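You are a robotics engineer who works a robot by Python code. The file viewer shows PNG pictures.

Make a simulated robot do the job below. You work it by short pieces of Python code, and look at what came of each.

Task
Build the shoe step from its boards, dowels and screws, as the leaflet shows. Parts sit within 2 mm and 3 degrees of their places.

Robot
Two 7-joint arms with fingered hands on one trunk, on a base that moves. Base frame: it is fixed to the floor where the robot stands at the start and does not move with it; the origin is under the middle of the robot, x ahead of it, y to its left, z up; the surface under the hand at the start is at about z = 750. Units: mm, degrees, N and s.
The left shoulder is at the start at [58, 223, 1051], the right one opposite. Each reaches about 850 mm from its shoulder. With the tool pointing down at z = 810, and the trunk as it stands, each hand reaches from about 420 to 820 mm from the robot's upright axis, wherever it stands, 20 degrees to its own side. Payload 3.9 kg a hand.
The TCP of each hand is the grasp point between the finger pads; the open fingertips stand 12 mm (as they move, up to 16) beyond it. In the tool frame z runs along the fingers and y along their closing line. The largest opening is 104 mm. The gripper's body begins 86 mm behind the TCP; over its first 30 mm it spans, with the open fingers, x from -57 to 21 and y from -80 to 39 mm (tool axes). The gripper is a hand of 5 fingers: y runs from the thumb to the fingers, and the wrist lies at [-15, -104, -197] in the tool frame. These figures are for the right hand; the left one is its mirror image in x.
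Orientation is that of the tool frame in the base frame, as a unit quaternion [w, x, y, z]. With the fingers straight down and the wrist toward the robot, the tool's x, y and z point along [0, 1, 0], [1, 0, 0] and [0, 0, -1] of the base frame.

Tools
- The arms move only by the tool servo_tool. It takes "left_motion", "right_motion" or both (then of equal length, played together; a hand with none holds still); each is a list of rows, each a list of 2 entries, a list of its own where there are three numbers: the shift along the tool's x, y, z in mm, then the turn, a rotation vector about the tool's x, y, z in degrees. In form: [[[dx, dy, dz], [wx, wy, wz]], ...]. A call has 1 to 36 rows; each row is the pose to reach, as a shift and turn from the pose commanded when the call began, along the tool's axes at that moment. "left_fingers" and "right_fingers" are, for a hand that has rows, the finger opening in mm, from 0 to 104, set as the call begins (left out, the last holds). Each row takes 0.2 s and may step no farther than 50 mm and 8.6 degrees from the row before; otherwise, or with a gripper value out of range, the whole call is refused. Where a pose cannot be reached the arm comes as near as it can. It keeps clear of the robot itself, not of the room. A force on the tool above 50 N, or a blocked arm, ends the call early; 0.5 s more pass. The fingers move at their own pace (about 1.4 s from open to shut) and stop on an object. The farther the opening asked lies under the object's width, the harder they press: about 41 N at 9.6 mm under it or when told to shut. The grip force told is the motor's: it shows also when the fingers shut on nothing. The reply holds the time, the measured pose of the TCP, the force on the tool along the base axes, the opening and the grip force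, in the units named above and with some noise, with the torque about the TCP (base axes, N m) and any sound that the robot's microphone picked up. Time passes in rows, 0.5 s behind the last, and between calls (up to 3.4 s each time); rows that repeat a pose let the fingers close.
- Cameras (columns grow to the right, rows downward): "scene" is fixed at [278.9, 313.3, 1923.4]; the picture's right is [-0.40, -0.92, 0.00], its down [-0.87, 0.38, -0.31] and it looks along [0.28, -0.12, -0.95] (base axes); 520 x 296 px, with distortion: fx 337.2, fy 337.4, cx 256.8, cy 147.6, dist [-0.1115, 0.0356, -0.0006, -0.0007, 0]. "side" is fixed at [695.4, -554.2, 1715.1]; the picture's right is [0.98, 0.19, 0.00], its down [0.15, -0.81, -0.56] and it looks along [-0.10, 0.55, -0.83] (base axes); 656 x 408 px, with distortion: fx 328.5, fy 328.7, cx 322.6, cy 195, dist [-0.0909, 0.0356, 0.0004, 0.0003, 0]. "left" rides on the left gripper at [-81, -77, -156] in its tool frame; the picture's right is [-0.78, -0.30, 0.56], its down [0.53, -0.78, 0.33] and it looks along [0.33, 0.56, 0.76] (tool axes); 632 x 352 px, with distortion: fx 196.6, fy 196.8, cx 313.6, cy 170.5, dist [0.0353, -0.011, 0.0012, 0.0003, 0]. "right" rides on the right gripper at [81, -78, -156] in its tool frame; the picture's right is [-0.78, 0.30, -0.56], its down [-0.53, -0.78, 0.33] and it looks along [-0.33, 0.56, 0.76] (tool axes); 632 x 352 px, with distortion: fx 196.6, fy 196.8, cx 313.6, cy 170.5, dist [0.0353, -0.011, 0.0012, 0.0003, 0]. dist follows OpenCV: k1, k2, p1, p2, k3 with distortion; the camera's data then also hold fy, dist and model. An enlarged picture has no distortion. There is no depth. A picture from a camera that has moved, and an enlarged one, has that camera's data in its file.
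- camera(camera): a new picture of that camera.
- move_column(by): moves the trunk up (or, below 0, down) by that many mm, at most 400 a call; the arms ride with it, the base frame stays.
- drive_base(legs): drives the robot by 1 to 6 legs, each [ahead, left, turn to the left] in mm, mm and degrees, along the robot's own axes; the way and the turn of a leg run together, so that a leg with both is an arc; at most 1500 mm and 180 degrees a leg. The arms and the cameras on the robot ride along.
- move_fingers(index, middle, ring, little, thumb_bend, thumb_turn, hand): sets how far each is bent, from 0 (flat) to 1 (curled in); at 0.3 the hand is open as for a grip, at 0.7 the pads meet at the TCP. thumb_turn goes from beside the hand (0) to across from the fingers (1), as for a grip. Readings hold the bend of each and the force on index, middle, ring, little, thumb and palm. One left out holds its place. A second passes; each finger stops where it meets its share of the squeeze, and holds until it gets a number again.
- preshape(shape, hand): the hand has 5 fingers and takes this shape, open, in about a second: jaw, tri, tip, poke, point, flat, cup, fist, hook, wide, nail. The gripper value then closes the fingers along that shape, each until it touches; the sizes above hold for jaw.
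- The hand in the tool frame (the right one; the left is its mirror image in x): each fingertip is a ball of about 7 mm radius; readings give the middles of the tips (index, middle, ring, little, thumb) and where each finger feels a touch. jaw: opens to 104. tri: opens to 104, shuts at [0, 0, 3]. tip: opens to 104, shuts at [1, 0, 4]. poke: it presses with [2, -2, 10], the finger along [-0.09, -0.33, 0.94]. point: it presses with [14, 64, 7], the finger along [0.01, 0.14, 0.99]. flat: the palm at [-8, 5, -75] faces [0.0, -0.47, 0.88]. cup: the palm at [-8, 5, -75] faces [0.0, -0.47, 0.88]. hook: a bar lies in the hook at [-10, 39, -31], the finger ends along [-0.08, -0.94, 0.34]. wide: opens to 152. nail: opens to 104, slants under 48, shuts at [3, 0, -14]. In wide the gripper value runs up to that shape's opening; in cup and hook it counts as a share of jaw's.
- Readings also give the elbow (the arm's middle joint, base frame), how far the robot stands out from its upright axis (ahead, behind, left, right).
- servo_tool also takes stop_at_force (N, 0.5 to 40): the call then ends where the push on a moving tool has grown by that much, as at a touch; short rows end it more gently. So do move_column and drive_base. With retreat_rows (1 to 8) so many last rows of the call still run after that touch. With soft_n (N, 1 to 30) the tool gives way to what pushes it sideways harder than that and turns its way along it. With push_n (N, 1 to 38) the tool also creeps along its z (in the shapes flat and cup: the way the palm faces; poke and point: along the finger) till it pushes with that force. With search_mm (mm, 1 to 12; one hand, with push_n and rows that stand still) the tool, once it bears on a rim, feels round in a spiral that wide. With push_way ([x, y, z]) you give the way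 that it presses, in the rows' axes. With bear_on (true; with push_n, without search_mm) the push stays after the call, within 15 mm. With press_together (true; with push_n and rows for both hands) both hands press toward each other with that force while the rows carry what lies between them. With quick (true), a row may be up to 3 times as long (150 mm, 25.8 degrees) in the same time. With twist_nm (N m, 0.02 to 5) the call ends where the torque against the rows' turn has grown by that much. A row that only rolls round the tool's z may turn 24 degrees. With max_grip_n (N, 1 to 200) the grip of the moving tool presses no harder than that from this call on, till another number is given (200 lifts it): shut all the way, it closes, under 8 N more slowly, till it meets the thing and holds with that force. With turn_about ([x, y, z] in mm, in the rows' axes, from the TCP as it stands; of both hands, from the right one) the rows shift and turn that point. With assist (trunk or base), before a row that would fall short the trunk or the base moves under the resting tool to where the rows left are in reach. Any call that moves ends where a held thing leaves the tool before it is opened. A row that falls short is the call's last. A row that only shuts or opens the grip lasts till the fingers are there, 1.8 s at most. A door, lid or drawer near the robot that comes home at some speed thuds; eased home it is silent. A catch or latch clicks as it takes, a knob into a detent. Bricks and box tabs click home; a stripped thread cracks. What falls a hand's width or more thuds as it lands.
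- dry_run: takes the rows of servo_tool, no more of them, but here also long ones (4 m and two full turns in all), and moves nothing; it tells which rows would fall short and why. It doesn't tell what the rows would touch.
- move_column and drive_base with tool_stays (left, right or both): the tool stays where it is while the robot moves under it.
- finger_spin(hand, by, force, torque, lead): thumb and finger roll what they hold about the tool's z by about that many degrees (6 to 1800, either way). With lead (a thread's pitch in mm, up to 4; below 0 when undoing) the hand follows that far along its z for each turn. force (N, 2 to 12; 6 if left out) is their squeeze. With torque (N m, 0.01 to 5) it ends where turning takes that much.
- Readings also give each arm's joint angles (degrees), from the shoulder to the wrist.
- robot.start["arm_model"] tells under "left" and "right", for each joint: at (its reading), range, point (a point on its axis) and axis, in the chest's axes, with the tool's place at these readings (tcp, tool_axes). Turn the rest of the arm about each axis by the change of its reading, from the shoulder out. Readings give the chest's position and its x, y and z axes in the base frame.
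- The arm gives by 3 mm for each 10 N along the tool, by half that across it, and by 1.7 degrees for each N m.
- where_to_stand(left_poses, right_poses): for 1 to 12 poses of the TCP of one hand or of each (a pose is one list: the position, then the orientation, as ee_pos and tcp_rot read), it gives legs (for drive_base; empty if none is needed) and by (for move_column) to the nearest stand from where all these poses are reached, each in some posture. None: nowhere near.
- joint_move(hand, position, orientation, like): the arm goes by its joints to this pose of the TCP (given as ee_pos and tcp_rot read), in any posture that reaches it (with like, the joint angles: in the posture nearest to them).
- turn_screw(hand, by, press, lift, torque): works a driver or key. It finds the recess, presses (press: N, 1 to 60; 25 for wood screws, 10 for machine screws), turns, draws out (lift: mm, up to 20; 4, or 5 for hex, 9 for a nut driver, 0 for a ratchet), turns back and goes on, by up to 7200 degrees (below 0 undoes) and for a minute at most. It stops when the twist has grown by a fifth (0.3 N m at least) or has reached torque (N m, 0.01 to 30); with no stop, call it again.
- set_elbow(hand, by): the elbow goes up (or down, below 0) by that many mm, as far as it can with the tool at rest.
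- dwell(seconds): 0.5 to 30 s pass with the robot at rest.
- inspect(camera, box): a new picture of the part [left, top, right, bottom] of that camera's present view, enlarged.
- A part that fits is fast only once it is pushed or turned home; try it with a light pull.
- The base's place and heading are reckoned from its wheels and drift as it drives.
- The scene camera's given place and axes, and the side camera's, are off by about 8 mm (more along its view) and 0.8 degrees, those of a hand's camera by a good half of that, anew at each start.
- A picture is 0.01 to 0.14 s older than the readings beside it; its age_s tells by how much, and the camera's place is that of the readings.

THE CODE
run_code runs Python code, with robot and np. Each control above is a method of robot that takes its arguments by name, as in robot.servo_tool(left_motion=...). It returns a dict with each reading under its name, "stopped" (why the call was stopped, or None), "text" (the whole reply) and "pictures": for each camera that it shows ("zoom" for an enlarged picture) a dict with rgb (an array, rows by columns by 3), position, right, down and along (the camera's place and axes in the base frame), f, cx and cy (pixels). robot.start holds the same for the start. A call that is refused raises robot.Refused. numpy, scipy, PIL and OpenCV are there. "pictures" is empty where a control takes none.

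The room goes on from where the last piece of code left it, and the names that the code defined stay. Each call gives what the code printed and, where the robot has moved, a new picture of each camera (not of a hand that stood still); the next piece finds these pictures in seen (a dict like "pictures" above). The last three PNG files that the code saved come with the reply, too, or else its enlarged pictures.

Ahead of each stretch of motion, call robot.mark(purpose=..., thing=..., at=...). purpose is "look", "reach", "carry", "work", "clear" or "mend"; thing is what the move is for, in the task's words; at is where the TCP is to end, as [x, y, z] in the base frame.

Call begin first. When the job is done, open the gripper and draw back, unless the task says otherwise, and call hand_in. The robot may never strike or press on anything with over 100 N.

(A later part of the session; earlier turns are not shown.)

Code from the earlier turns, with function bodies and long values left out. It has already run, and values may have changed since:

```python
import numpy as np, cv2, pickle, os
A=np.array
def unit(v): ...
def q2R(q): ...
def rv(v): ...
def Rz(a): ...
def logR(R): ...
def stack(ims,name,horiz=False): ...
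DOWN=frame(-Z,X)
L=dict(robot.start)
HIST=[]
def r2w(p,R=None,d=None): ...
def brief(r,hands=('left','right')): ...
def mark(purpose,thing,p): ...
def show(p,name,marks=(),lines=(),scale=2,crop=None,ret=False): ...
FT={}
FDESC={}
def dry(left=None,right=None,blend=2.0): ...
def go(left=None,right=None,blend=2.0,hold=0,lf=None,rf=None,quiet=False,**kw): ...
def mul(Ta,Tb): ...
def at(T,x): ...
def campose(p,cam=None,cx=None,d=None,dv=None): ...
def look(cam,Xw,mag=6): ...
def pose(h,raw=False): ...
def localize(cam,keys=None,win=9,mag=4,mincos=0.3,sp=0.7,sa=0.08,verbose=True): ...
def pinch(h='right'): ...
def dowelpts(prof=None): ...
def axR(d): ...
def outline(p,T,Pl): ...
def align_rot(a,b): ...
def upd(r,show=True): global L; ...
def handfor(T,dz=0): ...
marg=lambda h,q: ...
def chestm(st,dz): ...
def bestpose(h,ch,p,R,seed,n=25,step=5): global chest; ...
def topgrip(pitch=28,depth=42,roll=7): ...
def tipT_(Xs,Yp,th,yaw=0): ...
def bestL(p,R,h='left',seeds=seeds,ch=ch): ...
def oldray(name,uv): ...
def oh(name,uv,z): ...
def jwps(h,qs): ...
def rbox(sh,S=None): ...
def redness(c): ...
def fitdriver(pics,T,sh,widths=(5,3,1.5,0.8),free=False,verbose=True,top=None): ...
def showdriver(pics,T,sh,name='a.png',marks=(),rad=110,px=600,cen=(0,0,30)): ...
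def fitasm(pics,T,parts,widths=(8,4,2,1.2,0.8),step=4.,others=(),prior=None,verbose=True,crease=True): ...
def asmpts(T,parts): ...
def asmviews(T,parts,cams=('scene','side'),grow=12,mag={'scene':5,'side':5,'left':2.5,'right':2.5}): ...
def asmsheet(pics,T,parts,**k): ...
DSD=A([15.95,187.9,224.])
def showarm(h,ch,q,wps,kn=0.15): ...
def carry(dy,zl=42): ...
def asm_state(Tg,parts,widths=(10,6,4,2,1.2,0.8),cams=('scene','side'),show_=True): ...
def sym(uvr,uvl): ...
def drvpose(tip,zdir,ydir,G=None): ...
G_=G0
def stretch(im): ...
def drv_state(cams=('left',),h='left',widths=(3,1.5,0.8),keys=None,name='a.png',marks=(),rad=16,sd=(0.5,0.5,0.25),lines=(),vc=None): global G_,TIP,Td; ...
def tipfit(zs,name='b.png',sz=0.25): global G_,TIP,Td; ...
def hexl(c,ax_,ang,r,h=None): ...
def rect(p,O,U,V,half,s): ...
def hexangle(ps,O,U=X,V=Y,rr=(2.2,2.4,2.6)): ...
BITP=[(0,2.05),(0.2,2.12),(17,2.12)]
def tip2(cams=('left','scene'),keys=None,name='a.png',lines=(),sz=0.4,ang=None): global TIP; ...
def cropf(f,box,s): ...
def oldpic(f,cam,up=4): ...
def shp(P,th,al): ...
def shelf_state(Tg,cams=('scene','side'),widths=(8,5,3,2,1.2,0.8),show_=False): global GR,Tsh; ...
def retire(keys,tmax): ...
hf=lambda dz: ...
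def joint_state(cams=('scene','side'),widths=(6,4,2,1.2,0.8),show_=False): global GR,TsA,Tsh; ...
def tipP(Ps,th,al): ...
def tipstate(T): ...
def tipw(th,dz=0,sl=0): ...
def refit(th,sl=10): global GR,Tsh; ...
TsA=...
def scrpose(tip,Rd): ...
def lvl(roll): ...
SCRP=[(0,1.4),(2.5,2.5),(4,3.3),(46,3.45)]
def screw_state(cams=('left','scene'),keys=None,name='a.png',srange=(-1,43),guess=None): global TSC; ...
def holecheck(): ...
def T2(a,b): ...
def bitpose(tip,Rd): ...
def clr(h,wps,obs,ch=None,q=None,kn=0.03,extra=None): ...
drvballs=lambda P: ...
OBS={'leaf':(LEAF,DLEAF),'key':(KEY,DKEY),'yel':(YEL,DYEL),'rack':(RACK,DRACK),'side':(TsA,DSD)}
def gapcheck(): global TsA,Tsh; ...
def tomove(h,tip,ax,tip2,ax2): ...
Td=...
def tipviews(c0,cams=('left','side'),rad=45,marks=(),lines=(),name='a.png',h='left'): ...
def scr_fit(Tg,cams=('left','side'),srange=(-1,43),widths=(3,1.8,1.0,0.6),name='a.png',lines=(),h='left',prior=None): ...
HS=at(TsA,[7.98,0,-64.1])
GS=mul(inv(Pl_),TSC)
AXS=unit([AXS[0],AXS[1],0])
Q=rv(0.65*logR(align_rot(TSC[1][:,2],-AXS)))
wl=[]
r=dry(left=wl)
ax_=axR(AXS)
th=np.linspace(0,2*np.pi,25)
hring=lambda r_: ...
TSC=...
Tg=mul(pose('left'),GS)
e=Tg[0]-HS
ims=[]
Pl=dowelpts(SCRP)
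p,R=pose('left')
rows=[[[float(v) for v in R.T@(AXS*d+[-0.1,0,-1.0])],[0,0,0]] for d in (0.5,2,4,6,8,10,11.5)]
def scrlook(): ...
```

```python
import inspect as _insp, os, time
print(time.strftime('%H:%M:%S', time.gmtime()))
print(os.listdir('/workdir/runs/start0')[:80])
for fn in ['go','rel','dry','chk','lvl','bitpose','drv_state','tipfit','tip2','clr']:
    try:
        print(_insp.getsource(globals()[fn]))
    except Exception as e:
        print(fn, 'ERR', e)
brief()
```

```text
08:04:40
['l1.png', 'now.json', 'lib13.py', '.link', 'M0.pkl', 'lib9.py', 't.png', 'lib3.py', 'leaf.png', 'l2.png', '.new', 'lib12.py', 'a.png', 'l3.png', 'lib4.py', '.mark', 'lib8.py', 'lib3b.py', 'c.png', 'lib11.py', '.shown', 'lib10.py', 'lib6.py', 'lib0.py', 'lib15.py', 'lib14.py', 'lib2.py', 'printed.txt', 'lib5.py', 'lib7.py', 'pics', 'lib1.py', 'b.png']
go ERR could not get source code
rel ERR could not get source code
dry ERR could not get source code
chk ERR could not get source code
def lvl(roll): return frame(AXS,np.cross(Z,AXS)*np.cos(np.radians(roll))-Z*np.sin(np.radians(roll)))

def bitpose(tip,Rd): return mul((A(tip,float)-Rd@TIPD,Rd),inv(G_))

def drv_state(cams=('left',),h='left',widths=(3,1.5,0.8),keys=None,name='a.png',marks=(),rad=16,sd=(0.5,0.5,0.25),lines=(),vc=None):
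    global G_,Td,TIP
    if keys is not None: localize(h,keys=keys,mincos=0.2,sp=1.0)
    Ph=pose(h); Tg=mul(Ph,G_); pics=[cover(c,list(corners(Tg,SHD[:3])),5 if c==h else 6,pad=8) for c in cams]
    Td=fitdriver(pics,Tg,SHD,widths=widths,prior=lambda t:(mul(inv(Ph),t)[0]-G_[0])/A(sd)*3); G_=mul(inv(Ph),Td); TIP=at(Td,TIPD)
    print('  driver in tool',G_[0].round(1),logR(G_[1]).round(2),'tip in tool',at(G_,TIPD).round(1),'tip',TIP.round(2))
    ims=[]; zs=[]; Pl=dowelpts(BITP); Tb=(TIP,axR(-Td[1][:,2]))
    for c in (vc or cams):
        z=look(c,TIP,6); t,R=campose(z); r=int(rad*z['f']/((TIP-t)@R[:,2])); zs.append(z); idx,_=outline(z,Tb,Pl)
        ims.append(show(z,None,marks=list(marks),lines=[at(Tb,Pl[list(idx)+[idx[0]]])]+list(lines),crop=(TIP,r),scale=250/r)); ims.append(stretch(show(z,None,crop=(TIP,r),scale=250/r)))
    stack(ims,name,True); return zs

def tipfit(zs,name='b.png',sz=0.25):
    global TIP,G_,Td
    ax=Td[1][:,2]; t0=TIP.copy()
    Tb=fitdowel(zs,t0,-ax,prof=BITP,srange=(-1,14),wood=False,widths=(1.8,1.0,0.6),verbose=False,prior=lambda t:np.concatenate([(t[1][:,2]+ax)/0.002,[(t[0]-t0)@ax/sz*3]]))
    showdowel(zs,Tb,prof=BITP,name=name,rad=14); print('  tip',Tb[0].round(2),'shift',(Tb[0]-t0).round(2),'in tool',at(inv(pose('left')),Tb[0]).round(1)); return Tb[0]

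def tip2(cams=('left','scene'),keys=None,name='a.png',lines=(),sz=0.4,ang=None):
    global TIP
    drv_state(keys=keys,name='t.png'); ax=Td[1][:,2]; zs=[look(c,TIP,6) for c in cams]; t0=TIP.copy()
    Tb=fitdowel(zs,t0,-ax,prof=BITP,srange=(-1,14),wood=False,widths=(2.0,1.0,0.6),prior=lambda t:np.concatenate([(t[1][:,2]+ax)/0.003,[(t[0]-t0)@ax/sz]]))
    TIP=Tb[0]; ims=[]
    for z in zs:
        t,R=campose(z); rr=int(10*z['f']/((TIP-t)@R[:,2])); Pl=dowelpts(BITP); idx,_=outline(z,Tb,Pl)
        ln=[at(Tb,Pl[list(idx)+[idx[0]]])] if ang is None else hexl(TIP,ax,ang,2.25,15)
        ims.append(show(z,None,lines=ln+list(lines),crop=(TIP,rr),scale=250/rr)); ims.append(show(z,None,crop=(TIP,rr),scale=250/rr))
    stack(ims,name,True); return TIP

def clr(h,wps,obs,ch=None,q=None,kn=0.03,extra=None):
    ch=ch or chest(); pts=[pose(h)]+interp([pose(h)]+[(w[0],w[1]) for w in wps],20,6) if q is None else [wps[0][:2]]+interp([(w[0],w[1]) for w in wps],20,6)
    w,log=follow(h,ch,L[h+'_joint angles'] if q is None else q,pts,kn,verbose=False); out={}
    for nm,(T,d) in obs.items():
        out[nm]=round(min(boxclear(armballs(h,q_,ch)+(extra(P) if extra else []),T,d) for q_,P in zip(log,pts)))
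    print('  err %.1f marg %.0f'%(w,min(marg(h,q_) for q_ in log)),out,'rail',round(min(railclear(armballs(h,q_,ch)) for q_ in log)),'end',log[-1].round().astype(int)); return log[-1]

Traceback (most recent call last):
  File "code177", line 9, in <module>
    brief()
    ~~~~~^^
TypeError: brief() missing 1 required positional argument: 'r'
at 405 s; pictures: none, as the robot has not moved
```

```python
import re
src={f:open('/workdir/runs/start0/'+f).read() for f in sorted(os.listdir('/workdir/runs/start0')) if f.startswith('lib')}
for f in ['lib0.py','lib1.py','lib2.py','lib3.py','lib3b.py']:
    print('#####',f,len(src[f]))
print({f:re.findall(r'^def (\w+)',s,re.M) for f,s in src.items()})
def getsrc(n):
    out=None
    for f in sorted(src,key=lambda f:(int(re.findall(r'\d+',f)[0]),f)):
        m=list(re.finditer(r'^def '+n+r'\(.*?(?=^\S)',src[f]+'\nX',re.M|re.S))
        if m: out=m[-1].group(0)
    return out
for n in ['go','rel','dry','chk','brief','upd','pose','force','mark','interp','jwps','jmove']:
    print(getsrc(n))
```

```text
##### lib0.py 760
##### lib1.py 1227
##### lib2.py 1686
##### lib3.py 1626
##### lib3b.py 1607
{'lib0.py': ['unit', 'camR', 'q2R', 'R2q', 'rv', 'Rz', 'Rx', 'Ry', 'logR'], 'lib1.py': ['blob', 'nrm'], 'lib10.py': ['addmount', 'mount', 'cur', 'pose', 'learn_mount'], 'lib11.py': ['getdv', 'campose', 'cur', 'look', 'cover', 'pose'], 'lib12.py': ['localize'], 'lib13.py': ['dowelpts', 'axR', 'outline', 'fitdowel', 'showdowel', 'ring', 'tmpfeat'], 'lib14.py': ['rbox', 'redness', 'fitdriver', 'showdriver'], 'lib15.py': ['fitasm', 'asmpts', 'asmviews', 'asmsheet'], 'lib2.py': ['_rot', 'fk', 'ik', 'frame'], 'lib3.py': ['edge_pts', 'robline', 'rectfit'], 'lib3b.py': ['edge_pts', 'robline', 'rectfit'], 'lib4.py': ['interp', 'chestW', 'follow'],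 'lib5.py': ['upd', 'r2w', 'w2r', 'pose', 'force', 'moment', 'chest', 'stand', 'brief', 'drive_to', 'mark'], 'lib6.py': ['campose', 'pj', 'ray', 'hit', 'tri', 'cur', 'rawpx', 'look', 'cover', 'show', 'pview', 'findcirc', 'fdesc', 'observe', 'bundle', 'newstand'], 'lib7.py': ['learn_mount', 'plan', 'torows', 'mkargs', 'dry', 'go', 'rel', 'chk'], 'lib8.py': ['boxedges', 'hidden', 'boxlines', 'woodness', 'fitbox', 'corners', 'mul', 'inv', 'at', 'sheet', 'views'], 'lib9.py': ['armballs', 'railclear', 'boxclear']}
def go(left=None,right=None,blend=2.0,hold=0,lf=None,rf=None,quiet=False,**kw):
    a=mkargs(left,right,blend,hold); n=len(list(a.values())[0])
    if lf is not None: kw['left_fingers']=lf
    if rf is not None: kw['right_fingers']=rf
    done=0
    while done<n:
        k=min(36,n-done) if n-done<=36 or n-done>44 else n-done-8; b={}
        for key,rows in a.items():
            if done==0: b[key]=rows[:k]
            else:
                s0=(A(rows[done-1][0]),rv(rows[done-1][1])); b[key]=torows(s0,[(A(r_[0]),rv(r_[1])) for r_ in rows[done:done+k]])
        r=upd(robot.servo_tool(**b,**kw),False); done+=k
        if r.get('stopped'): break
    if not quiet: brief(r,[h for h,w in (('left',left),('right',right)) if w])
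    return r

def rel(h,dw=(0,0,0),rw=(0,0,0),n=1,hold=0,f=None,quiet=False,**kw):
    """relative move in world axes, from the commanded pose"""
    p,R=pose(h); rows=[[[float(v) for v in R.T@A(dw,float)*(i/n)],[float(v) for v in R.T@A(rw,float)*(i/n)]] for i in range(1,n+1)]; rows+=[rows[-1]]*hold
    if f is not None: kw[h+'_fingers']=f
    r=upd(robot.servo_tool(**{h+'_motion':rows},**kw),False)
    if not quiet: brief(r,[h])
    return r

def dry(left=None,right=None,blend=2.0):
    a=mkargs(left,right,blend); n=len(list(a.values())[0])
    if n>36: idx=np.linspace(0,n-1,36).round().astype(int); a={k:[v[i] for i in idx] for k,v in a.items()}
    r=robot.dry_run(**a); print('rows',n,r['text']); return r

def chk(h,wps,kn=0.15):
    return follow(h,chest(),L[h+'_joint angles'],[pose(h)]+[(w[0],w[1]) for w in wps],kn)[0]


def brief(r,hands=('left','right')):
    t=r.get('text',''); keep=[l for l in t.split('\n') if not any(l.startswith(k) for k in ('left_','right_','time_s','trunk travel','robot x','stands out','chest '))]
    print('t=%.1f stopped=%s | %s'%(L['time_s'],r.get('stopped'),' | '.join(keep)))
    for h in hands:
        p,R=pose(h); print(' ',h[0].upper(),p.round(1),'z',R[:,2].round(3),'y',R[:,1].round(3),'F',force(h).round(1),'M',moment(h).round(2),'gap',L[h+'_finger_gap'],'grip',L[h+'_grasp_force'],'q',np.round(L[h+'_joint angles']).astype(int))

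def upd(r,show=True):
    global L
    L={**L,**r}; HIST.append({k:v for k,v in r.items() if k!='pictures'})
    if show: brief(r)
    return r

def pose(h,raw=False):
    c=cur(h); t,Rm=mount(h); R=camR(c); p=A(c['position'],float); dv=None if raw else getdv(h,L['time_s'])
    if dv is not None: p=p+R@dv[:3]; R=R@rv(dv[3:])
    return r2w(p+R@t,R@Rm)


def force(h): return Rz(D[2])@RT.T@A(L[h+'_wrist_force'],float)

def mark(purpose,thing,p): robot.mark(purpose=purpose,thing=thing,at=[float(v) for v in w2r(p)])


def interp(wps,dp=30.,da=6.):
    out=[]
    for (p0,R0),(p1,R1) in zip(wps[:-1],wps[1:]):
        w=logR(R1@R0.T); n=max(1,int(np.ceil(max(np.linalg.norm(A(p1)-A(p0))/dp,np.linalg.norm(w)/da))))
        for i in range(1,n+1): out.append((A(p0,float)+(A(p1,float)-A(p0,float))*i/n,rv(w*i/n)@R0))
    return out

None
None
at 405 s; pictures: none, as the robot has not moved
```

```python
for n in ['plan','mkargs','look','cover','show','localize','armballs','boxclear','follow','fitdriver']:
    print(getsrc(n))
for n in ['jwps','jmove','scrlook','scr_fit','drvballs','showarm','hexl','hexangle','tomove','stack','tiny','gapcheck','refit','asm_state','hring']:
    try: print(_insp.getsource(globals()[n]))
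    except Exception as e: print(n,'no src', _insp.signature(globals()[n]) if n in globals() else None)
brief(L)
```

```text
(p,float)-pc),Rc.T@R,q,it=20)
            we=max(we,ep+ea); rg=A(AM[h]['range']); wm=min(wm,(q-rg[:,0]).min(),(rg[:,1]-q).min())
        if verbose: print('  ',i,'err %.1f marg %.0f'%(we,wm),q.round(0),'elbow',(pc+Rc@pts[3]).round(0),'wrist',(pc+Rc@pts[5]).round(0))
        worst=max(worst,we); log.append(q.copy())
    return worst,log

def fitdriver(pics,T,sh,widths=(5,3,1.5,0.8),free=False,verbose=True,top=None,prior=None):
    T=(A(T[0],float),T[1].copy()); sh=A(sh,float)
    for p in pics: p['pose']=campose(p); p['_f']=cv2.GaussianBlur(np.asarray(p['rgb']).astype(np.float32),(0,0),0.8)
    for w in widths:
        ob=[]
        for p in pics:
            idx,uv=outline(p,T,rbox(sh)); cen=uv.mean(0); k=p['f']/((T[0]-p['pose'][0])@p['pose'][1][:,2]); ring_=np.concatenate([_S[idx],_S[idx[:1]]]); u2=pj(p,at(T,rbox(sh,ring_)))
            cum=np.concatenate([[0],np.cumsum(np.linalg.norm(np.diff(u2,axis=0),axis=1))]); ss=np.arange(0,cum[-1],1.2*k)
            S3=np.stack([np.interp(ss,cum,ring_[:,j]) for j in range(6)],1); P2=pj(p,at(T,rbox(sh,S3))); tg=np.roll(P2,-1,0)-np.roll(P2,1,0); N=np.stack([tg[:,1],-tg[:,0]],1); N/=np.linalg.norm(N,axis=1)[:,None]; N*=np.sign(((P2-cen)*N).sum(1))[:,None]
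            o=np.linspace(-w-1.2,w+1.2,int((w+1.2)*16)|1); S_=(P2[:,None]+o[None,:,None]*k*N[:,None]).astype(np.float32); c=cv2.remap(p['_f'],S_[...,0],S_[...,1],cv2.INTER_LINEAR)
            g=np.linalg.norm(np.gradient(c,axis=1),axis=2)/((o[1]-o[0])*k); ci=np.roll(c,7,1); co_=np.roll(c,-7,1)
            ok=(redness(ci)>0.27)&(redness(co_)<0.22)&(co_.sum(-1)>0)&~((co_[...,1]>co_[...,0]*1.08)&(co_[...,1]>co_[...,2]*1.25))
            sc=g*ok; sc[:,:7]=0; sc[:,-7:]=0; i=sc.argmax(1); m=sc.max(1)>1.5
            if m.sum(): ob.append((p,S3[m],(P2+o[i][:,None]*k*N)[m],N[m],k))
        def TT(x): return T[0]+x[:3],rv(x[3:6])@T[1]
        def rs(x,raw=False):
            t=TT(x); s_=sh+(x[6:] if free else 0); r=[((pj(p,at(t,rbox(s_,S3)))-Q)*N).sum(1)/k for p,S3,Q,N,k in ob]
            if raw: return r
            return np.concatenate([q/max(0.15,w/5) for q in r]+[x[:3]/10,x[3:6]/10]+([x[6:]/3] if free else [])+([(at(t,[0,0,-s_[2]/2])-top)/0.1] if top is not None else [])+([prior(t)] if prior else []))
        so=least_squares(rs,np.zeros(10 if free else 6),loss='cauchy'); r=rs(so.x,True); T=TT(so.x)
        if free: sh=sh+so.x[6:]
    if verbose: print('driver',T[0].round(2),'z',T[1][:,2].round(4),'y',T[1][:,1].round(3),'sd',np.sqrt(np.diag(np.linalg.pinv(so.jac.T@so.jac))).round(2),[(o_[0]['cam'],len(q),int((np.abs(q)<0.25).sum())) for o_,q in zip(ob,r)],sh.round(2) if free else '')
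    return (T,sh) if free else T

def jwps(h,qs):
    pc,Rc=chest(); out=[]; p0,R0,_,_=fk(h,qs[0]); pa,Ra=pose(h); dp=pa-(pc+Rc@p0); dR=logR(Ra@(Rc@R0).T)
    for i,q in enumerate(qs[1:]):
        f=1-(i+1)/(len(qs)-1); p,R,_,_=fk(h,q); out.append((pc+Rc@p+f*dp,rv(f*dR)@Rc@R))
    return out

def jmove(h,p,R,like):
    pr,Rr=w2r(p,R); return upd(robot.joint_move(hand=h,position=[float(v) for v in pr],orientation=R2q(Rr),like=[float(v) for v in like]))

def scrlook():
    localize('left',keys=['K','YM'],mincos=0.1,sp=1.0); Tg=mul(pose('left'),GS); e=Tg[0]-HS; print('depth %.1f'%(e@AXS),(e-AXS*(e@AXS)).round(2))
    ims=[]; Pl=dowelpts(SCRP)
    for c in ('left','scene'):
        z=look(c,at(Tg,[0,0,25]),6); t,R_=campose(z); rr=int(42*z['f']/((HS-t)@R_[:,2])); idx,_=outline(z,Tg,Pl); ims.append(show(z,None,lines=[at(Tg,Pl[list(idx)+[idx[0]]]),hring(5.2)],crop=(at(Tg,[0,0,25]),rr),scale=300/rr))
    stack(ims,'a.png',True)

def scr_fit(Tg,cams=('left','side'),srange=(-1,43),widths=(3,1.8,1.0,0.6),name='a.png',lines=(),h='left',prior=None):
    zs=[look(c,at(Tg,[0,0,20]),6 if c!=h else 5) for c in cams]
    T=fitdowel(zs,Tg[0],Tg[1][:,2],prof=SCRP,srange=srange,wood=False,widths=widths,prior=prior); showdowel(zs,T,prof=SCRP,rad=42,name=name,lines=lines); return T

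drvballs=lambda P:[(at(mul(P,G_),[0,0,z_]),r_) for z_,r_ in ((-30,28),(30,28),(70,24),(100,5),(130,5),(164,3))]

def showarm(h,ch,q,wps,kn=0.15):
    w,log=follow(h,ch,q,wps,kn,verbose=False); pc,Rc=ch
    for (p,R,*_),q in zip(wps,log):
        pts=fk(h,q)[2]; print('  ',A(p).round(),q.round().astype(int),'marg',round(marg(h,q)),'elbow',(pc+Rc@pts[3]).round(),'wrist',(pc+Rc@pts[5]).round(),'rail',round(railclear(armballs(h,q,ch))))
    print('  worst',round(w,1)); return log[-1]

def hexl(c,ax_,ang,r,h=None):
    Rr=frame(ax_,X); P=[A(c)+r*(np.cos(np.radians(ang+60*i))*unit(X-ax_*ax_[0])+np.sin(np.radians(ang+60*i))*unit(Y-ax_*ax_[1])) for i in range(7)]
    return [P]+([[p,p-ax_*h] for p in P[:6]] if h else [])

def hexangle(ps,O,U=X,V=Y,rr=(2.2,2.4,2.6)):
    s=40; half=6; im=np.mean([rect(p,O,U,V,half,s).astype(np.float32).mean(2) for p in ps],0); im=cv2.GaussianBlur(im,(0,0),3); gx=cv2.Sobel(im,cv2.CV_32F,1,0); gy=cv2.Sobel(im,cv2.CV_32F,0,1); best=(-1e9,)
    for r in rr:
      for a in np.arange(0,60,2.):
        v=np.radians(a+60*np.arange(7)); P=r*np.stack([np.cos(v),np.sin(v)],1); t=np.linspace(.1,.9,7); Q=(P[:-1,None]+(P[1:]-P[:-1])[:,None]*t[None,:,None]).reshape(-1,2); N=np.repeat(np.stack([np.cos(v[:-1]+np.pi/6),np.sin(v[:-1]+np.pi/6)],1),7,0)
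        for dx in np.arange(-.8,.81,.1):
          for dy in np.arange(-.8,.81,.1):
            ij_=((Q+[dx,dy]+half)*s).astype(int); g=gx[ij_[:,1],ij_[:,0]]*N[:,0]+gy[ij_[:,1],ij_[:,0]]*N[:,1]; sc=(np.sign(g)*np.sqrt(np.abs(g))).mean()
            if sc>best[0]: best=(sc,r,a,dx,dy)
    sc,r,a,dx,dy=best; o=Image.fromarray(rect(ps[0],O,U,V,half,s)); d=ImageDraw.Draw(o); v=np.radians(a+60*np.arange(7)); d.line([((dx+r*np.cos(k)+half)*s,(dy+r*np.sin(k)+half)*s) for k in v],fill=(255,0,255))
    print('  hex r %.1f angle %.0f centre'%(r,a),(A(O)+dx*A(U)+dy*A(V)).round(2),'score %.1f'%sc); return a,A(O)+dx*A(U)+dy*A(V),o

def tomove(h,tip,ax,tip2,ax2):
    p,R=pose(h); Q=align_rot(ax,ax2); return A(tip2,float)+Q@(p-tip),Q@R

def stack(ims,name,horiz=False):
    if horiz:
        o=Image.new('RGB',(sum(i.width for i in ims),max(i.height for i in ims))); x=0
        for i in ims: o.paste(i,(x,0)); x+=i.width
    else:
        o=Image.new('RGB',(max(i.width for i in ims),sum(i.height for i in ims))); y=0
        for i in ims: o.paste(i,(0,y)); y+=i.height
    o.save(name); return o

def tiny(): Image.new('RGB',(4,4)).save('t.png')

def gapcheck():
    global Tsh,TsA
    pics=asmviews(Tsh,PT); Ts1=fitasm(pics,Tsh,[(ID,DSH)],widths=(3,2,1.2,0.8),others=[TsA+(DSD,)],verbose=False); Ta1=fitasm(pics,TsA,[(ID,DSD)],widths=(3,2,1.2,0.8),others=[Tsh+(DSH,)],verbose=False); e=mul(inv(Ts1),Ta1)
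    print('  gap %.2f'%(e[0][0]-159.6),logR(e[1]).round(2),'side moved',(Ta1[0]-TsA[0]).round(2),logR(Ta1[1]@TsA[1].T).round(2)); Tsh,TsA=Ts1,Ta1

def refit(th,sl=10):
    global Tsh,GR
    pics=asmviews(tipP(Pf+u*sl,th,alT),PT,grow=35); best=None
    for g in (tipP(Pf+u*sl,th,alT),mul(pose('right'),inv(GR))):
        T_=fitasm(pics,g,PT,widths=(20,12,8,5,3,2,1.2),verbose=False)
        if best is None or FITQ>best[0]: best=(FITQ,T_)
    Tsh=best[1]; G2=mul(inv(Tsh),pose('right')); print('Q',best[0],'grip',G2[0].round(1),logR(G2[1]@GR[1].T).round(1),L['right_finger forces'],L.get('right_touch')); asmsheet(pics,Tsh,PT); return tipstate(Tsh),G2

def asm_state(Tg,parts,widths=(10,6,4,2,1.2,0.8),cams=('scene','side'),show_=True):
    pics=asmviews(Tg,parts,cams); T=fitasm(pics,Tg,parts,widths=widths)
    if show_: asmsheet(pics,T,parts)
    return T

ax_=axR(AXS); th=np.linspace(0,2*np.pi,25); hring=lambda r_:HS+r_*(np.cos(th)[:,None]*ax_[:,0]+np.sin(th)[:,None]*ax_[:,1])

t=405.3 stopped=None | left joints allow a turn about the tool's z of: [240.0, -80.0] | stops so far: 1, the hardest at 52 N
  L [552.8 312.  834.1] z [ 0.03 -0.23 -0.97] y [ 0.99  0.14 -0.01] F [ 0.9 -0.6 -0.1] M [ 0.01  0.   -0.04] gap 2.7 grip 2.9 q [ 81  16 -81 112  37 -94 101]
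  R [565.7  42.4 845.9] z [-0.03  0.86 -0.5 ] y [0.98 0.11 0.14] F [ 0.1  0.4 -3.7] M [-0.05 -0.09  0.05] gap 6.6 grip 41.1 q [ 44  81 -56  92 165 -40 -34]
at 405 s; pictures: none, as the robot has not moved
```

```python
from PIL import Image
ims=[]
for c in ['scene','side','left','right']:
    r=robot.camera(camera=c); ims.append(Image.fromarray(r['pictures'][c]['rgb']))
W=Image.new('RGB',(1320,780))
W.paste(ims[0].resize((650,370)),(0,0)); W.paste(ims[1],(660,0)); W.paste(ims[2],(0,415)); W.paste(ims[3],(660,415)); W.save('a.png')
```

```text
at 405 s; pictures: a.png
```

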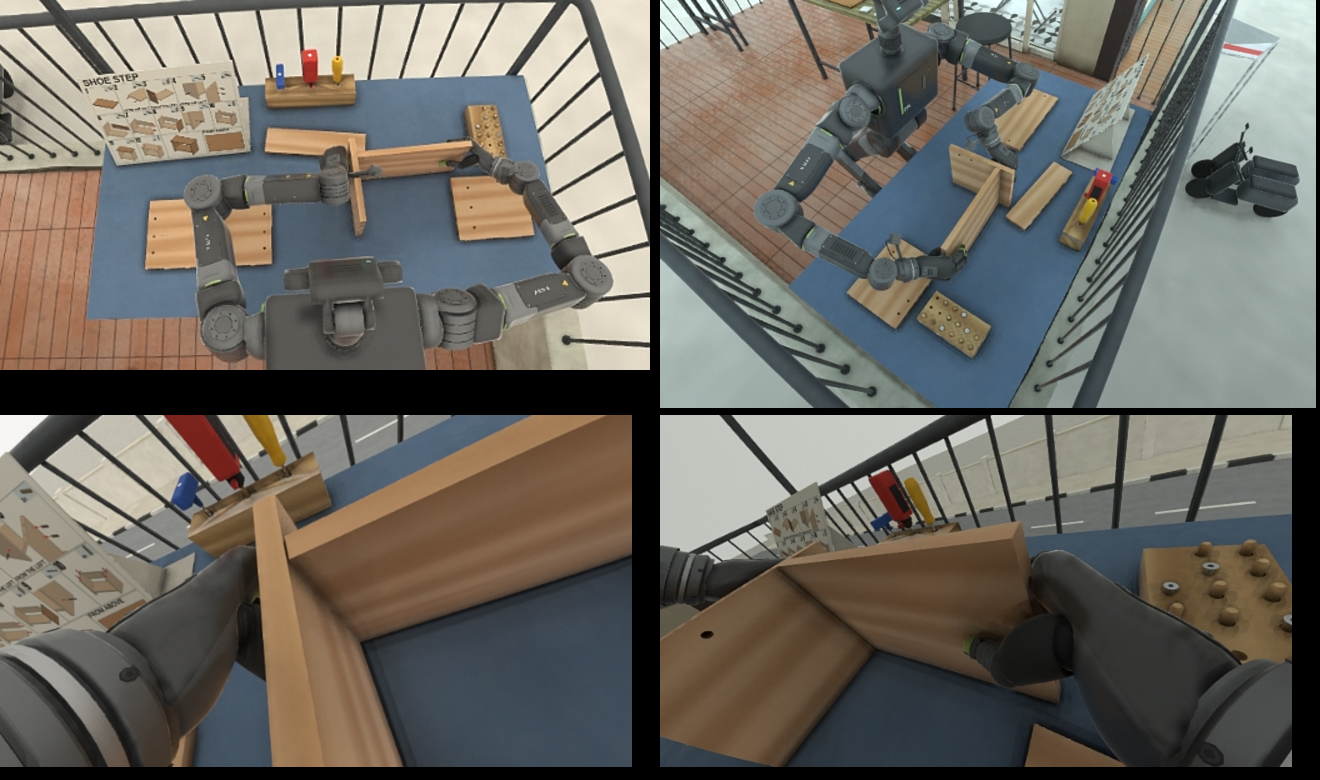

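```python
for n in ['plan','mkargs','look','cover','show','localize']:
    print(getsrc(n))
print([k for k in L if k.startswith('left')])
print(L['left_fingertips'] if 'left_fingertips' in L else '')
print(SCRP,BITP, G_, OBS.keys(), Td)
```

```text
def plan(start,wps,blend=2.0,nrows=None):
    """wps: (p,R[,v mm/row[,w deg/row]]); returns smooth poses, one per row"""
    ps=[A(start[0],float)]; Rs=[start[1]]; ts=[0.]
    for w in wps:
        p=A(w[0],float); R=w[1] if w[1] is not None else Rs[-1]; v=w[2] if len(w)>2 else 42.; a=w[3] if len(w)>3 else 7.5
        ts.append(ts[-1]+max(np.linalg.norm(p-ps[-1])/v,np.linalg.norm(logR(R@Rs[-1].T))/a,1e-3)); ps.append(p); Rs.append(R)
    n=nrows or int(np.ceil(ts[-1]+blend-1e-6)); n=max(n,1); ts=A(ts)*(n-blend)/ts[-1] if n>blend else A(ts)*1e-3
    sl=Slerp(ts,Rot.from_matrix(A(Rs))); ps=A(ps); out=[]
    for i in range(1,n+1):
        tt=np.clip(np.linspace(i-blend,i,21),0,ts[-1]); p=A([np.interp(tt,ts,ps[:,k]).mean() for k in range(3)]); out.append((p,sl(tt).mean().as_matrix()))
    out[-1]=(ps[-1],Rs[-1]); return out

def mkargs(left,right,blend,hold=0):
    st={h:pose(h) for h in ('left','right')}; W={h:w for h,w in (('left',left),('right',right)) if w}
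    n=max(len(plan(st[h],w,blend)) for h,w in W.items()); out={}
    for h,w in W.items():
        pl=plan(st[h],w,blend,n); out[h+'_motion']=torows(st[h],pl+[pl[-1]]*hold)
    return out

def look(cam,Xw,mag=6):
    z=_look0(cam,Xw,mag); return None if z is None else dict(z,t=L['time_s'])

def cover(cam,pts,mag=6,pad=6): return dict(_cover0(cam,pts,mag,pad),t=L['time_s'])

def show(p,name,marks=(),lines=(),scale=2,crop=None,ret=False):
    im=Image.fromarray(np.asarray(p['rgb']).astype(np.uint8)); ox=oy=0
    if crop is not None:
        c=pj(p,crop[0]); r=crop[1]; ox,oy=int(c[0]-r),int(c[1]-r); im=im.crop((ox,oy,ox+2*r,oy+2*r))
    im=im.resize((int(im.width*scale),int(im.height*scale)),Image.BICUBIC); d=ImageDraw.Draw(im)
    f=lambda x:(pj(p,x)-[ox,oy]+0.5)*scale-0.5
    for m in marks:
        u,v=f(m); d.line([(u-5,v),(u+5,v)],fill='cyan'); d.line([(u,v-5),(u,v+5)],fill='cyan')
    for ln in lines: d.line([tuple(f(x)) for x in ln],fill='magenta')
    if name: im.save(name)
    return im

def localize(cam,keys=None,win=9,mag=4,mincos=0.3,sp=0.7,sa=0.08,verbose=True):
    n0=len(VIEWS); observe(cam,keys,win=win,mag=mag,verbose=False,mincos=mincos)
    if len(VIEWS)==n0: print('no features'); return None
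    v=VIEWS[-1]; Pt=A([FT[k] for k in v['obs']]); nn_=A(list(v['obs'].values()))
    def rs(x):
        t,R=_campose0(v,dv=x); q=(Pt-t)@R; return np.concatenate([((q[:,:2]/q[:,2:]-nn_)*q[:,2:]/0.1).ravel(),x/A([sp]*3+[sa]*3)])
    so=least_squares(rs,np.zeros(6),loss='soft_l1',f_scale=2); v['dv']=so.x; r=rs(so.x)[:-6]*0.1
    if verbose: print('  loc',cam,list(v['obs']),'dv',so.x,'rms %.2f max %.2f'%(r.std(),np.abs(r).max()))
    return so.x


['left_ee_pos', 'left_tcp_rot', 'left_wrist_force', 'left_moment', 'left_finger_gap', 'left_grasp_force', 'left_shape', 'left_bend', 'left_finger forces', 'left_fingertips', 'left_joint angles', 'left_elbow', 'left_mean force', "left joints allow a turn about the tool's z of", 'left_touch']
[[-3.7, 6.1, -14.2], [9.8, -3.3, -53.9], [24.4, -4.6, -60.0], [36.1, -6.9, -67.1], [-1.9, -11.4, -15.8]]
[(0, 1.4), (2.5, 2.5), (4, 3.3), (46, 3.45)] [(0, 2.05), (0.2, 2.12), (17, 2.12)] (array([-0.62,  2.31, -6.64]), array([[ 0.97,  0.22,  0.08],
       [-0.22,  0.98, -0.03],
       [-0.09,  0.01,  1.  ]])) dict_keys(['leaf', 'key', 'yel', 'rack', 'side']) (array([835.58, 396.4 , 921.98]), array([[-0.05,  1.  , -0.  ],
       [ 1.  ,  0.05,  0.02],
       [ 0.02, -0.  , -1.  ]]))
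at 405 s; pictures: none, as the robot has not moved
```

```python
last=None
for h_ in HIST:
    if 'left_finger_gap' in h_ and h_.get('left_grasp_force',0)>25 and 30<h_['left_finger_gap']<50:
        print(h_['time_s'],h_['left_finger_gap'],h_['left_grasp_force'],h_['left_finger forces'],np.round(h_['left_fingertips']).astype(int).tolist(),h_.get('left_touch'),np.round(h_['left_bend'],2))
p,R=pose('left')
Rg=Rz(3)@DOWN
hov=Td[0]+[0,0,54+22]
wps=[(p-R[:,2]*22,R,8),(p-R[:,2]*22+[15,45,45],R,25),(A([650,390,1010.]),Rg),(hov+[-25,0,12],Rg),(hov,Rg,20)]
clr('left',wps,OBS)
print(OBS)
```

```text
err 21.0 marg 3 {'leaf': 143, 'key': 122, 'yel': 47, 'rack': 160, 'side': -12} rail 92 end [110 -16 -80   5  70 -66  22]
{'leaf': ((array([722., 802., 885.]), array([[ 0.87, -0.05,  0.49],
       [ 0.04,  1.  ,  0.03],
       [-0.49, -0.  ,  0.87]])), array([  6., 425., 310.])), 'key': ((array([838.7, 486.3, 860. ]), array([[1., 0., 0.],
       [0., 1., 0.],
       [0., 0., 1.]])), array([80., 24., 56.])), 'yel': ((array([833., 318., 885.]), array([[1., 0., 0.],
       [0., 1., 0.],
       [0., 0., 1.]])), array([ 32.,  32., 135.])), 'rack': ((array([832., 398., 786.]), array([[1., 0., 0.],
       [0., 1., 0.],
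       [0., 0., 1.]])), array([ 80., 290.,  72.])), 'side': ((array([487.76, 292.1 , 844.37]), array([[-0.05,  0.  , -1.  ],
       [ 1.  , -0.01, -0.05],
       [-0.01, -1.  , -0.  ]])), array([ 15.95, 187.9 , 224.  ]))}
at 405 s; pictures: none, as the robot has not moved
```

```python
for h_ in HIST[-75:]:
    if 'left_ee_pos' in h_:
        pw,Rw=r2w(A(h_['left_ee_pos']),q2R(h_['left_tcp_rot']))
        print(round(h_['time_s'],1),pw.round().astype(int),Rw[:,2].round(2),Rw[:,1].round(2),h_.get('left_shape'),h_['left_finger_gap'],h_['left_grasp_force'],h_.get('left_finger forces'),np.round(h_['left_joint angles']).astype(int))
```

```text
, 0.1, 0.0, 0.1] [ -4  50 -12 100 -32  38 166]
144.7 [501 332 900] [ 0.01 -1.    0.  ] [1.   0.01 0.  ] jaw 45.8 0.1 [0.0, 0.0, 0.0, 0.0, 0.0, 0.1] [ -4  50 -12 101 -32  38 166]
146.5 [499 333 900] [ 0.01 -1.    0.  ] [1.   0.01 0.  ] jaw 45.8 0.1 [0.1, 0.0, 0.0, 0.0, 0.0, 0.0] [ -4  50 -12 101 -32  38 166]
149.3 [497 332 901] [ 0.01 -1.    0.01] [1.   0.01 0.01] jaw 45.8 0.0 [0.0, 0.0, 0.0, 0.0, 0.0, 0.0] [ -4  50 -12 101 -32  38 166]
151.5 [497 332 902] [ 0.01 -1.    0.01] [1.   0.01 0.01] jaw 45.8 0.1 [0.0, 0.0, 0.0, 0.0, 0.0, 0.0] [ -4  50 -12 101 -32  38 166]
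157.0 [ 771  410 1118] [-0.01  0.   -1.  ] [ 1.    0.06 -0.  ] jaw 74.6 0.1 [0.1, 0.0, 0.0, 0.0, 0.0, 0.0] [106  31 -83  51  76 -74  23]
158.8 [ 772  410 1038] [-0.  0. -1.] [ 1.    0.06 -0.  ] jaw 74.6 0.1 [0.0, 0.1, 0.0, 0.0, 0.0, 0.1] [ 95  29 -45  61  48 -91  20]
161.6 [837 407 938] [-0.02 -0.   -1.  ] [ 1.    0.01 -0.02] jaw 74.6 0.0 [0.1, 0.1, 0.1, 0.0, 0.0, 0.1] [ 92  20 -46  38  46 -73   8]
163.3 [838 409 915] [-0.02 -0.   -1.  ] [ 1.    0.01 -0.02] jaw 57.5 0.0 [0.0, 0.0, 0.0, 0.0, 0.1, 0.0] [ 89  20 -45  38  46 -71   8]
164.8 [838 409 915] [-0.02 -0.   -1.  ] [ 1.    0.01 -0.02] jaw 28.3 41.0 [24.1, 14.0, 0.1, 0.0, 38.7, 0.0] [ 89  20 -45  38  46 -71   8]
168.8 [ 500  574 1010] [ 0.  0. -1.] [0.94 0.35 0.  ] jaw 25.8 41.3 [25.2, 12.1, 0.1, 0.0, 37.2, 0.0] [ 55  90 -20 118  76 -88  45]
170.1 [ 502  574 1011] [ 0. -0. -1.] [0.94 0.35 0.  ] jaw 26.0 41.3 [23.6, 14.8, 0.1, 0.0, 38.2, 0.0] [ 55  91 -20 118  76 -88  45]
175.0 [ 501  574 1010] [ 0. -0. -1.] [0.94 0.35 0.  ] jaw 26.4 40.8 [23.1, 15.5, 0.0, 0.1, 38.5, 0.1] [ 55  90 -20 118  76 -88  45]
177.2 [ 495  798 1010] [ 0. -0. -1.] [0.94 0.35 0.  ] jaw 26.5 41.2 [23.7, 14.6, 0.0, 0.0, 38.3, 0.0] [ 55  90 -20 118  76 -88  45]
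181.5 [ 493  796 1011] [ 0.  0. -1.] [0.94 0.35 0.  ] jaw 27.0 41.6 [23.1, 15.7, 0.1, 0.1, 38.8, 0.0] [ 55  90 -20 118  76 -88  45]
185.5 [ 492  796 1009] [ 0.  0. -1.] [0.94 0.35 0.  ] jaw 26.9 40.4 [23.4, 14.5, 0.0, 0.0, 37.8, 0.1] [ 55  90 -20 118  76 -88  45]
190.1 [ 633  388 1010] [ 0. -0. -1.] [ 0.99 -0.16  0.  ] jaw 26.9 41.1 [23.0, 14.5, 0.0, 0.0, 37.5, 0.1] [ 55  90 -20 118  76 -88  45]
194.1 [ 626 -122  980] [ 0.01  0.   -1.  ] [ 0.76 -0.65  0.  ] jaw 26.9 40.6 [23.0, 14.1, 0.1, 0.0, 37.1, 0.0] [ 92   6 -57  65  45 -87  36]
194.8 [ 621 -127  970] [ 0.01  0.01 -1.  ] [ 0.76 -0.65  0.  ] jaw 26.9 40.8 [23.2, 14.2, 0.1, 0.0, 37.2, 0.0] [ 92   5 -57  65  45 -87  37]
288.3 [ 621 -125  969] [ 0.02 -0.01 -1.  ] [ 0.13 -0.99  0.01] jaw 26.1 40.6 [22.7, 15.5, 0.0, 0.0, 38.1, 0.1] [ 89   6 -47  56  64 -81 -14]
289.6 [ 625 -127  969] [ 0.01 -0.02 -1.  ] [-0.09 -1.    0.01] jaw 26.1 40.8 [22.6, 15.5, 0.0, 0.0, 38.1, 0.0] [ 92   3 -45  45  71 -83 -32]
291.5 [ 623 -126  962] [ 0.01 -0.02 -1.  ] [-0.09 -1.    0.01] jaw 26.3 40.9 [22.6, 15.5, 0.0, 0.0, 38.2, 0.1] [ 91   4 -45  46  71 -82 -32]
293.8 [ 622 -127 1030] [ 0.02 -0.02 -1.  ] [-0.09 -1.    0.01] jaw 26.3 41.0 [22.5, 15.6, 0.0, 0.0, 38.0, 0.0] [ 99   1 -43  39  72 -87 -33]
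298.4 [ 633  388 1073] [ 0.01  0.   -1.  ] [ 0.98 -0.17  0.01] jaw 26.3 40.7 [23.1, 15.0, 0.0, 0.1, 38.0, 0.0] [  85   81  -35  112   76 -104   40]
303.9 [ 494  816 1074] [ 0.  0. -1.] [0.94 0.34 0.01] jaw 25.8 41.2 [25.2, 14.2, 0.5, 0.0, 38.6, 0.0] [  85   81  -35  112   76 -104   40]
311.5 [ 495  817 1074] [ 0.  0. -1.] [0.94 0.34 0.01] jaw 25.9 41.0 [25.2, 12.7, 0.2, 0.0, 37.6, 0.0] [  84   81  -35  112   76 -104   40]
313.4 [ 495  817 1074] [ 0.  0. -1.] [0.94 0.34 0.01] jaw 25.9 41.0 [25.2, 12.7, 0.2, 0.0, 37.5, 0.1] [  84   81  -34  112   76 -104   40]
317.7 [ 495  816 1074] [ 0.01  0.   -1.  ] [0.94 0.34 0.01] jaw 26.0 41.0 [24.2, 13.4, 4.4, 0.1, 38.0, 0.0] [  85   81  -34  112   76 -104   40]
318.9 [ 495  817 1074] [ 0.01  0.   -1.  ] [0.94 0.34 0.01] jaw 26.2 41.3 [24.7, 13.1, 1.8, 0.0, 37.7, 0.0] [  85   81  -34  112   76 -104   40]
321.7 [ 495  817 1073] [ 0.01  0.   -1.  ] [0.94 0.34 0.01] jaw 26.7 40.9 [24.1, 13.3, 0.8, 0.0, 37.9, 0.0] [  85   81  -34  112   76 -104   40]
324.7 [ 493  816 1073] [ 0.01  0.   -1.  ] [0.94 0.34 0.01] jaw 26.3 41.0 [24.8, 12.5, 0.5, 0.0, 37.0, 0.0] [  85   81  -34  112   76 -104   40]
325.9 [ 491  817 1075] [ 0.01  0.   -1.  ] [0.94 0.34 0.01] jaw 26.3 41.1 [24.8, 12.5, 0.4, 0.0, 37.1, 0.1] [  85   81  -34  112   76 -104   40]
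326.8 [ 494  819 1074] [ 0.  0. -1.] [0.94 0.34 0.  ] jaw 26.3 41.3 [24.7, 12.4, 0.4, 0.0, 36.9, 0.1] [  85   81  -34  112   76 -104   40]
330.8 [ 494  818 1072] [ 0.  0. -1.] [0.94 0.34 0.  ] jaw 26.3 40.9 [24.8, 12.4, 0.4, 0.1, 37.1, 0.1] [  85   81  -34  112   76 -104   40]
334.0 [ 494  815 1074] [ 0.    0.01 -1.  ] [0.94 0.34 0.  ] jaw 26.3 41.0 [24.7, 12.3, 0.3, 0.0, 37.2, 0.0] [  84   82  -34  112   76 -104   40]
335.1 [ 494  815 1074] [ 0.01  0.01 -1.  ] [0.94 0.34 0.01] jaw 26.3 40.8 [24.7, 12.4, 0.3, 0.0, 37.1, 0.0] [  84   81  -34  112   76 -104   40]
340.9 [ 495  815 1073] [ 0.  0. -1.] [0.94 0.34 0.  ] jaw 26.3 41.2 [24.6, 12.3, 0.4, 0.0, 37.2, 0.0] [  84   81  -34  112   76 -104   40]
341.8 [ 495  815 1073] [ 0.  0. -1.] [0.94 0.34 0.  ] jaw 26.3 40.7 [24.8, 12.4, 0.2, 0.1, 37.2, 0.0] [  84   81  -34  112   76 -104   40]
343.2 [ 495  815 1072] [ 0.  0. -1.] [0.94 0.34 0.  ] jaw 26.3 40.9 [24.7, 12.4, 0.3, 0.0, 37.0, 0.0] [  84   81  -34  112   76 -104   40]
347.7 [ 496  817 1071] [ 0.  0. -1.] [0.94 0.34 0.  ] jaw 26.3 41.5 [24.7, 12.5, 0.3, 0.0, 37.1, 0.0] [  85   81  -35  112   76 -104   40]
349.7 [ 495  817 1073] [ 0.  0. -1.] [0.94 0.34 0.  ] jaw 26.3 41.3 [24.7, 12.4, 0.2, 0.1, 37.2, 0.0] [  85   82  -35  112   76 -103   40]
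353.1 [ 495  816 1072] [ 0.  0. -1.] [0.94 0.34 0.  ] jaw 26.4 41.3 [24.7, 12.5, 0.4, 0.0, 37.2, 0.0] [  85   81  -35  112   76 -104   40]
357.4 [ 495  815 1073] [ 0.  0. -1.] [0.94 0.34 0.01] jaw 26.4 40.8 [24.6, 12.5, 0.3, 0.0, 37.1, 0.1] [  84   82  -35  112   76 -103   40]
361.3 [564 670 949] [-0.12 -0.87 -0.47] [ 0.47  0.37 -0.8 ] jaw 26.4 41.3 [25.4, 13.3, 0.3, 0.1, 36.2, 0.1] [ 70  69 -45  95 104 -88  90]
364.6 [543 534 849] [ 0.09 -1.   -0.02] [ 0.28  0.05 -0.96] jaw 26.4 41.5 [25.6, 13.4, 0.3, 0.0, 36.1, 0.0] [ 46  68 -49 110 111 -48 105]
370.5 [836 397 992] [ 0.01 -0.03 -1.  ] [ 1.   -0.03  0.01] jaw 26.2 40.9 [24.3, 12.6, 0.6, 0.0, 37.0, 0.0] [107  -8 -72  16  63 -68  24]
373.2 [834 396 954] [ 0.04 -0.03 -1.  ] [ 1.   -0.03  0.04] jaw 25.9 41.2 [23.1, 13.3, 8.2, 0.1, 34.2, 0.1] [103  -1 -79  32  64 -65  34]
375.6 [832 399 916] [ 0.04 -0.03 -1.  ] [ 1.   -0.03  0.04] jaw 26.9 41.1 [25.5, 12.1, 4.5, 0.0, 34.1, 0.0] [ 99   2 -80  37  61 -63  38]
381.9 [537 528 829] [-0. -0. -1.] [ 0.99 -0.1  -0.  ] jaw 68.5 0.0 [0.1, 0.0, 0.1, 0.0, 0.1, 0.0] [ 86  54 -86 129  46 -77  72]
382.8 [537 528 829] [-0. -0. -1.] [ 0.99 -0.1  -0.  ] nail 92.7 0.1 [0.0, 0.0, 0.0, 0.0, 0.1, 0.1] [ 86  54 -85 129  46 -77  72]
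389.1 [538 527 777] [ 0. -0. -1.] [ 1.   -0.09  0.  ] nail 17.3 0.1 [0.1, 0.1, 0.2, 0.1, 0.0, 0.0] [ 79  53 -88 127  37 -73  75]
391.0 [535 518 748] [-0.02 -0.22 -0.98] [ 1.   -0.09 -0.  ] nail 17.3 0.0 [0.1, 0.1, 0.0, 0.0, 2.7, 0.1] [ 73  58 -88 124  36 -56  78]
392.1 [535 519 743] [ 0.01 -0.22 -0.97] [ 1.    0.06 -0.  ] nail 17.7 0.1 [0.0, 0.1, 0.0, 0.0, 0.0, 0.0] [ 70  56 -86 125  30 -64  88]
393.9 [535 516 743] [ 0.01 -0.22 -0.97] [ 1.    0.06 -0.  ] nail 17.2 0.1 [1.3, 0.1, 0.0, 0.0, 2.4, 0.0] [ 70  56 -86 125  30 -64  88]
395.9 [535 516 742] [ 0.01 -0.22 -0.97] [ 1.    0.06 -0.  ] nail 2.0 5.3 [4.2, 0.0, 0.0, 0.0, 5.2, 0.1] [ 70  56 -86 125  30 -64  88]
397.0 [534 518 758] [ 0.01 -0.22 -0.97] [ 1.    0.06 -0.  ] nail 2.5 3.1 [1.7, 0.0, 0.1, 0.0, 1.6, 0.0] [ 71  56 -85 126  32 -66  87]
400.8 [552 336 833] [ 0.03 -0.23 -0.97] [ 0.99  0.14 -0.01] nail 2.5 3.3 [1.6, 0.0, 0.0, 0.0, 1.7, 0.0] [ 81  20 -81 115  38 -93 100]
402.8 [554 323 834] [ 0.03 -0.23 -0.97] [ 0.99  0.14 -0.01] nail 2.7 3.0 [2.0, 0.1, 0.0, 0.1, 2.0, 0.0] [ 81  18 -81 113  38 -93 100]
405.3 [553 312 834] [ 0.03 -0.23 -0.97] [ 0.99  0.14 -0.01] nail 2.7 2.9 [2.1, 0.1, 0.0, 0.0, 1.8, 0.0] [ 81  16 -81 112  37 -94 101]
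at 405 s; pictures: none, as the robot has not moved
```

```python
for h_ in HIST:
    if h_.get('time_s') and any(abs(h_['time_s']-t_)<0.06 for t_ in (163.3,164.8,168.8,288.3,364.6,375.6)):
        print(h_['time_s'],np.round(h_['left_fingertips'],1).tolist(),h_.get('left_touch'),h_['left_bend'],h_['left_finger forces'])
Rg=Rz(3)@DOWN
wps=[(p-R[:,2]*22,R,8),(p-R[:,2]*22+[15,45,45],R,25),(A([700,470,985.]),Rg),(A([815,475,975.]),Rg),(Td[0]+[0,45,45],Rg,20),(Td[0]+[0,0,25],Rg,20),(Td[0]+[0,0,-8],Rg,20)]
clr('left',wps,OBS)
```

```text
163.3 [[-5.9, 36.4, 3.6], [10.2, 36.3, 3.8], [27.6, 37.6, 1.2], [41.6, 37.9, -12.5], [-0.3, -36.8, 3.7]] None [0.48, 0.48, 0.47, 0.48, 0.48, 1.0] [0.0, 0.0, 0.0, 0.0, 0.1, 0.0]
164.8 [[-7.0, 25.1, 5.3], [11.1, 26.0, 3.7], [27.6, 19.5, 1.1], [43.6, 21.1, -12.4], [-0.7, -24.2, 3.2]] [[-6.5, 21.7, 5.2], [11.3, 22.8, 3.9], None, None, [0.0, -19.9, 2.2]] [0.55, 0.55, 0.61, 0.62, 0.56, 1.0] [24.1, 14.0, 0.1, 0.0, 38.7, 0.0]
168.8 [[-9.4, 24.8, 4.5], [10.3, 25.0, 4.2], [28.0, 16.5, 0.0], [43.1, 18.9, -12.2], [-3.1, -25.1, 3.2]] [[-8.8, 21.0, 4.7], [10.8, 21.2, 4.0], None, None, [-3.4, -20.6, 3.6]] [0.56, 0.56, 0.63, 0.63, 0.56, 0.99] [25.2, 12.1, 0.1, 0.0, 37.2, 0.0]
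288.3 [[-11.4, 23.9, 4.8], [9.8, 26.7, 4.9], [28.0, 16.5, 0.0], [43.1, 18.9, -12.2], [1.8, -24.1, 1.6]] [[-10.0, 22.0, 5.6], [10.4, 23.7, 4.9], None, None, [2.4, -20.0, 3.4]] [0.56, 0.54, 0.63, 0.63, 0.58, 1.0] [22.7, 15.5, 0.0, 0.0, 38.1, 0.1]
364.6 [[-2.3, 24.6, 4.6], [11.6, 26.9, 5.2], [30.4, 17.8, -0.2], [43.1, 18.9, -12.2], [6.4, -23.8, 1.8]] [[-2.5, 21.8, 4.7], [11.8, 22.6, 4.4], [22.6, 17.6, 0.6], None, [5.8, -19.0, 1.7]] [0.55, 0.54, 0.62, 0.63, 0.58, 1.0] [25.6, 13.4, 0.3, 0.0, 36.1, 0.0]
375.6 [[1.7, 26.2, 4.3], [13.6, 23.1, 3.9], [27.0, 12.7, -1.2], [43.1, 18.9, -12.2], [-9.1, -22.6, 2.7]] [[0.3, 22.3, 4.5], [13.1, 19.3, 3.6], [23.0, 12.2, -1.4], None, [-7.8, -18.5, 3.5]] [0.54, 0.58, 0.68, 0.63, 0.58, 0.96] [25.5, 12.1, 4.5, 0.0, 34.1, 0.0]
  err 0.1 marg 15 {'leaf': 59, 'key': 62, 'yel': 39, 'rack': 75, 'side': -12} rail 75 end [100  -6 -82  23  63 -64  35]
at 405 s; pictures: none, as the robot has not moved
```

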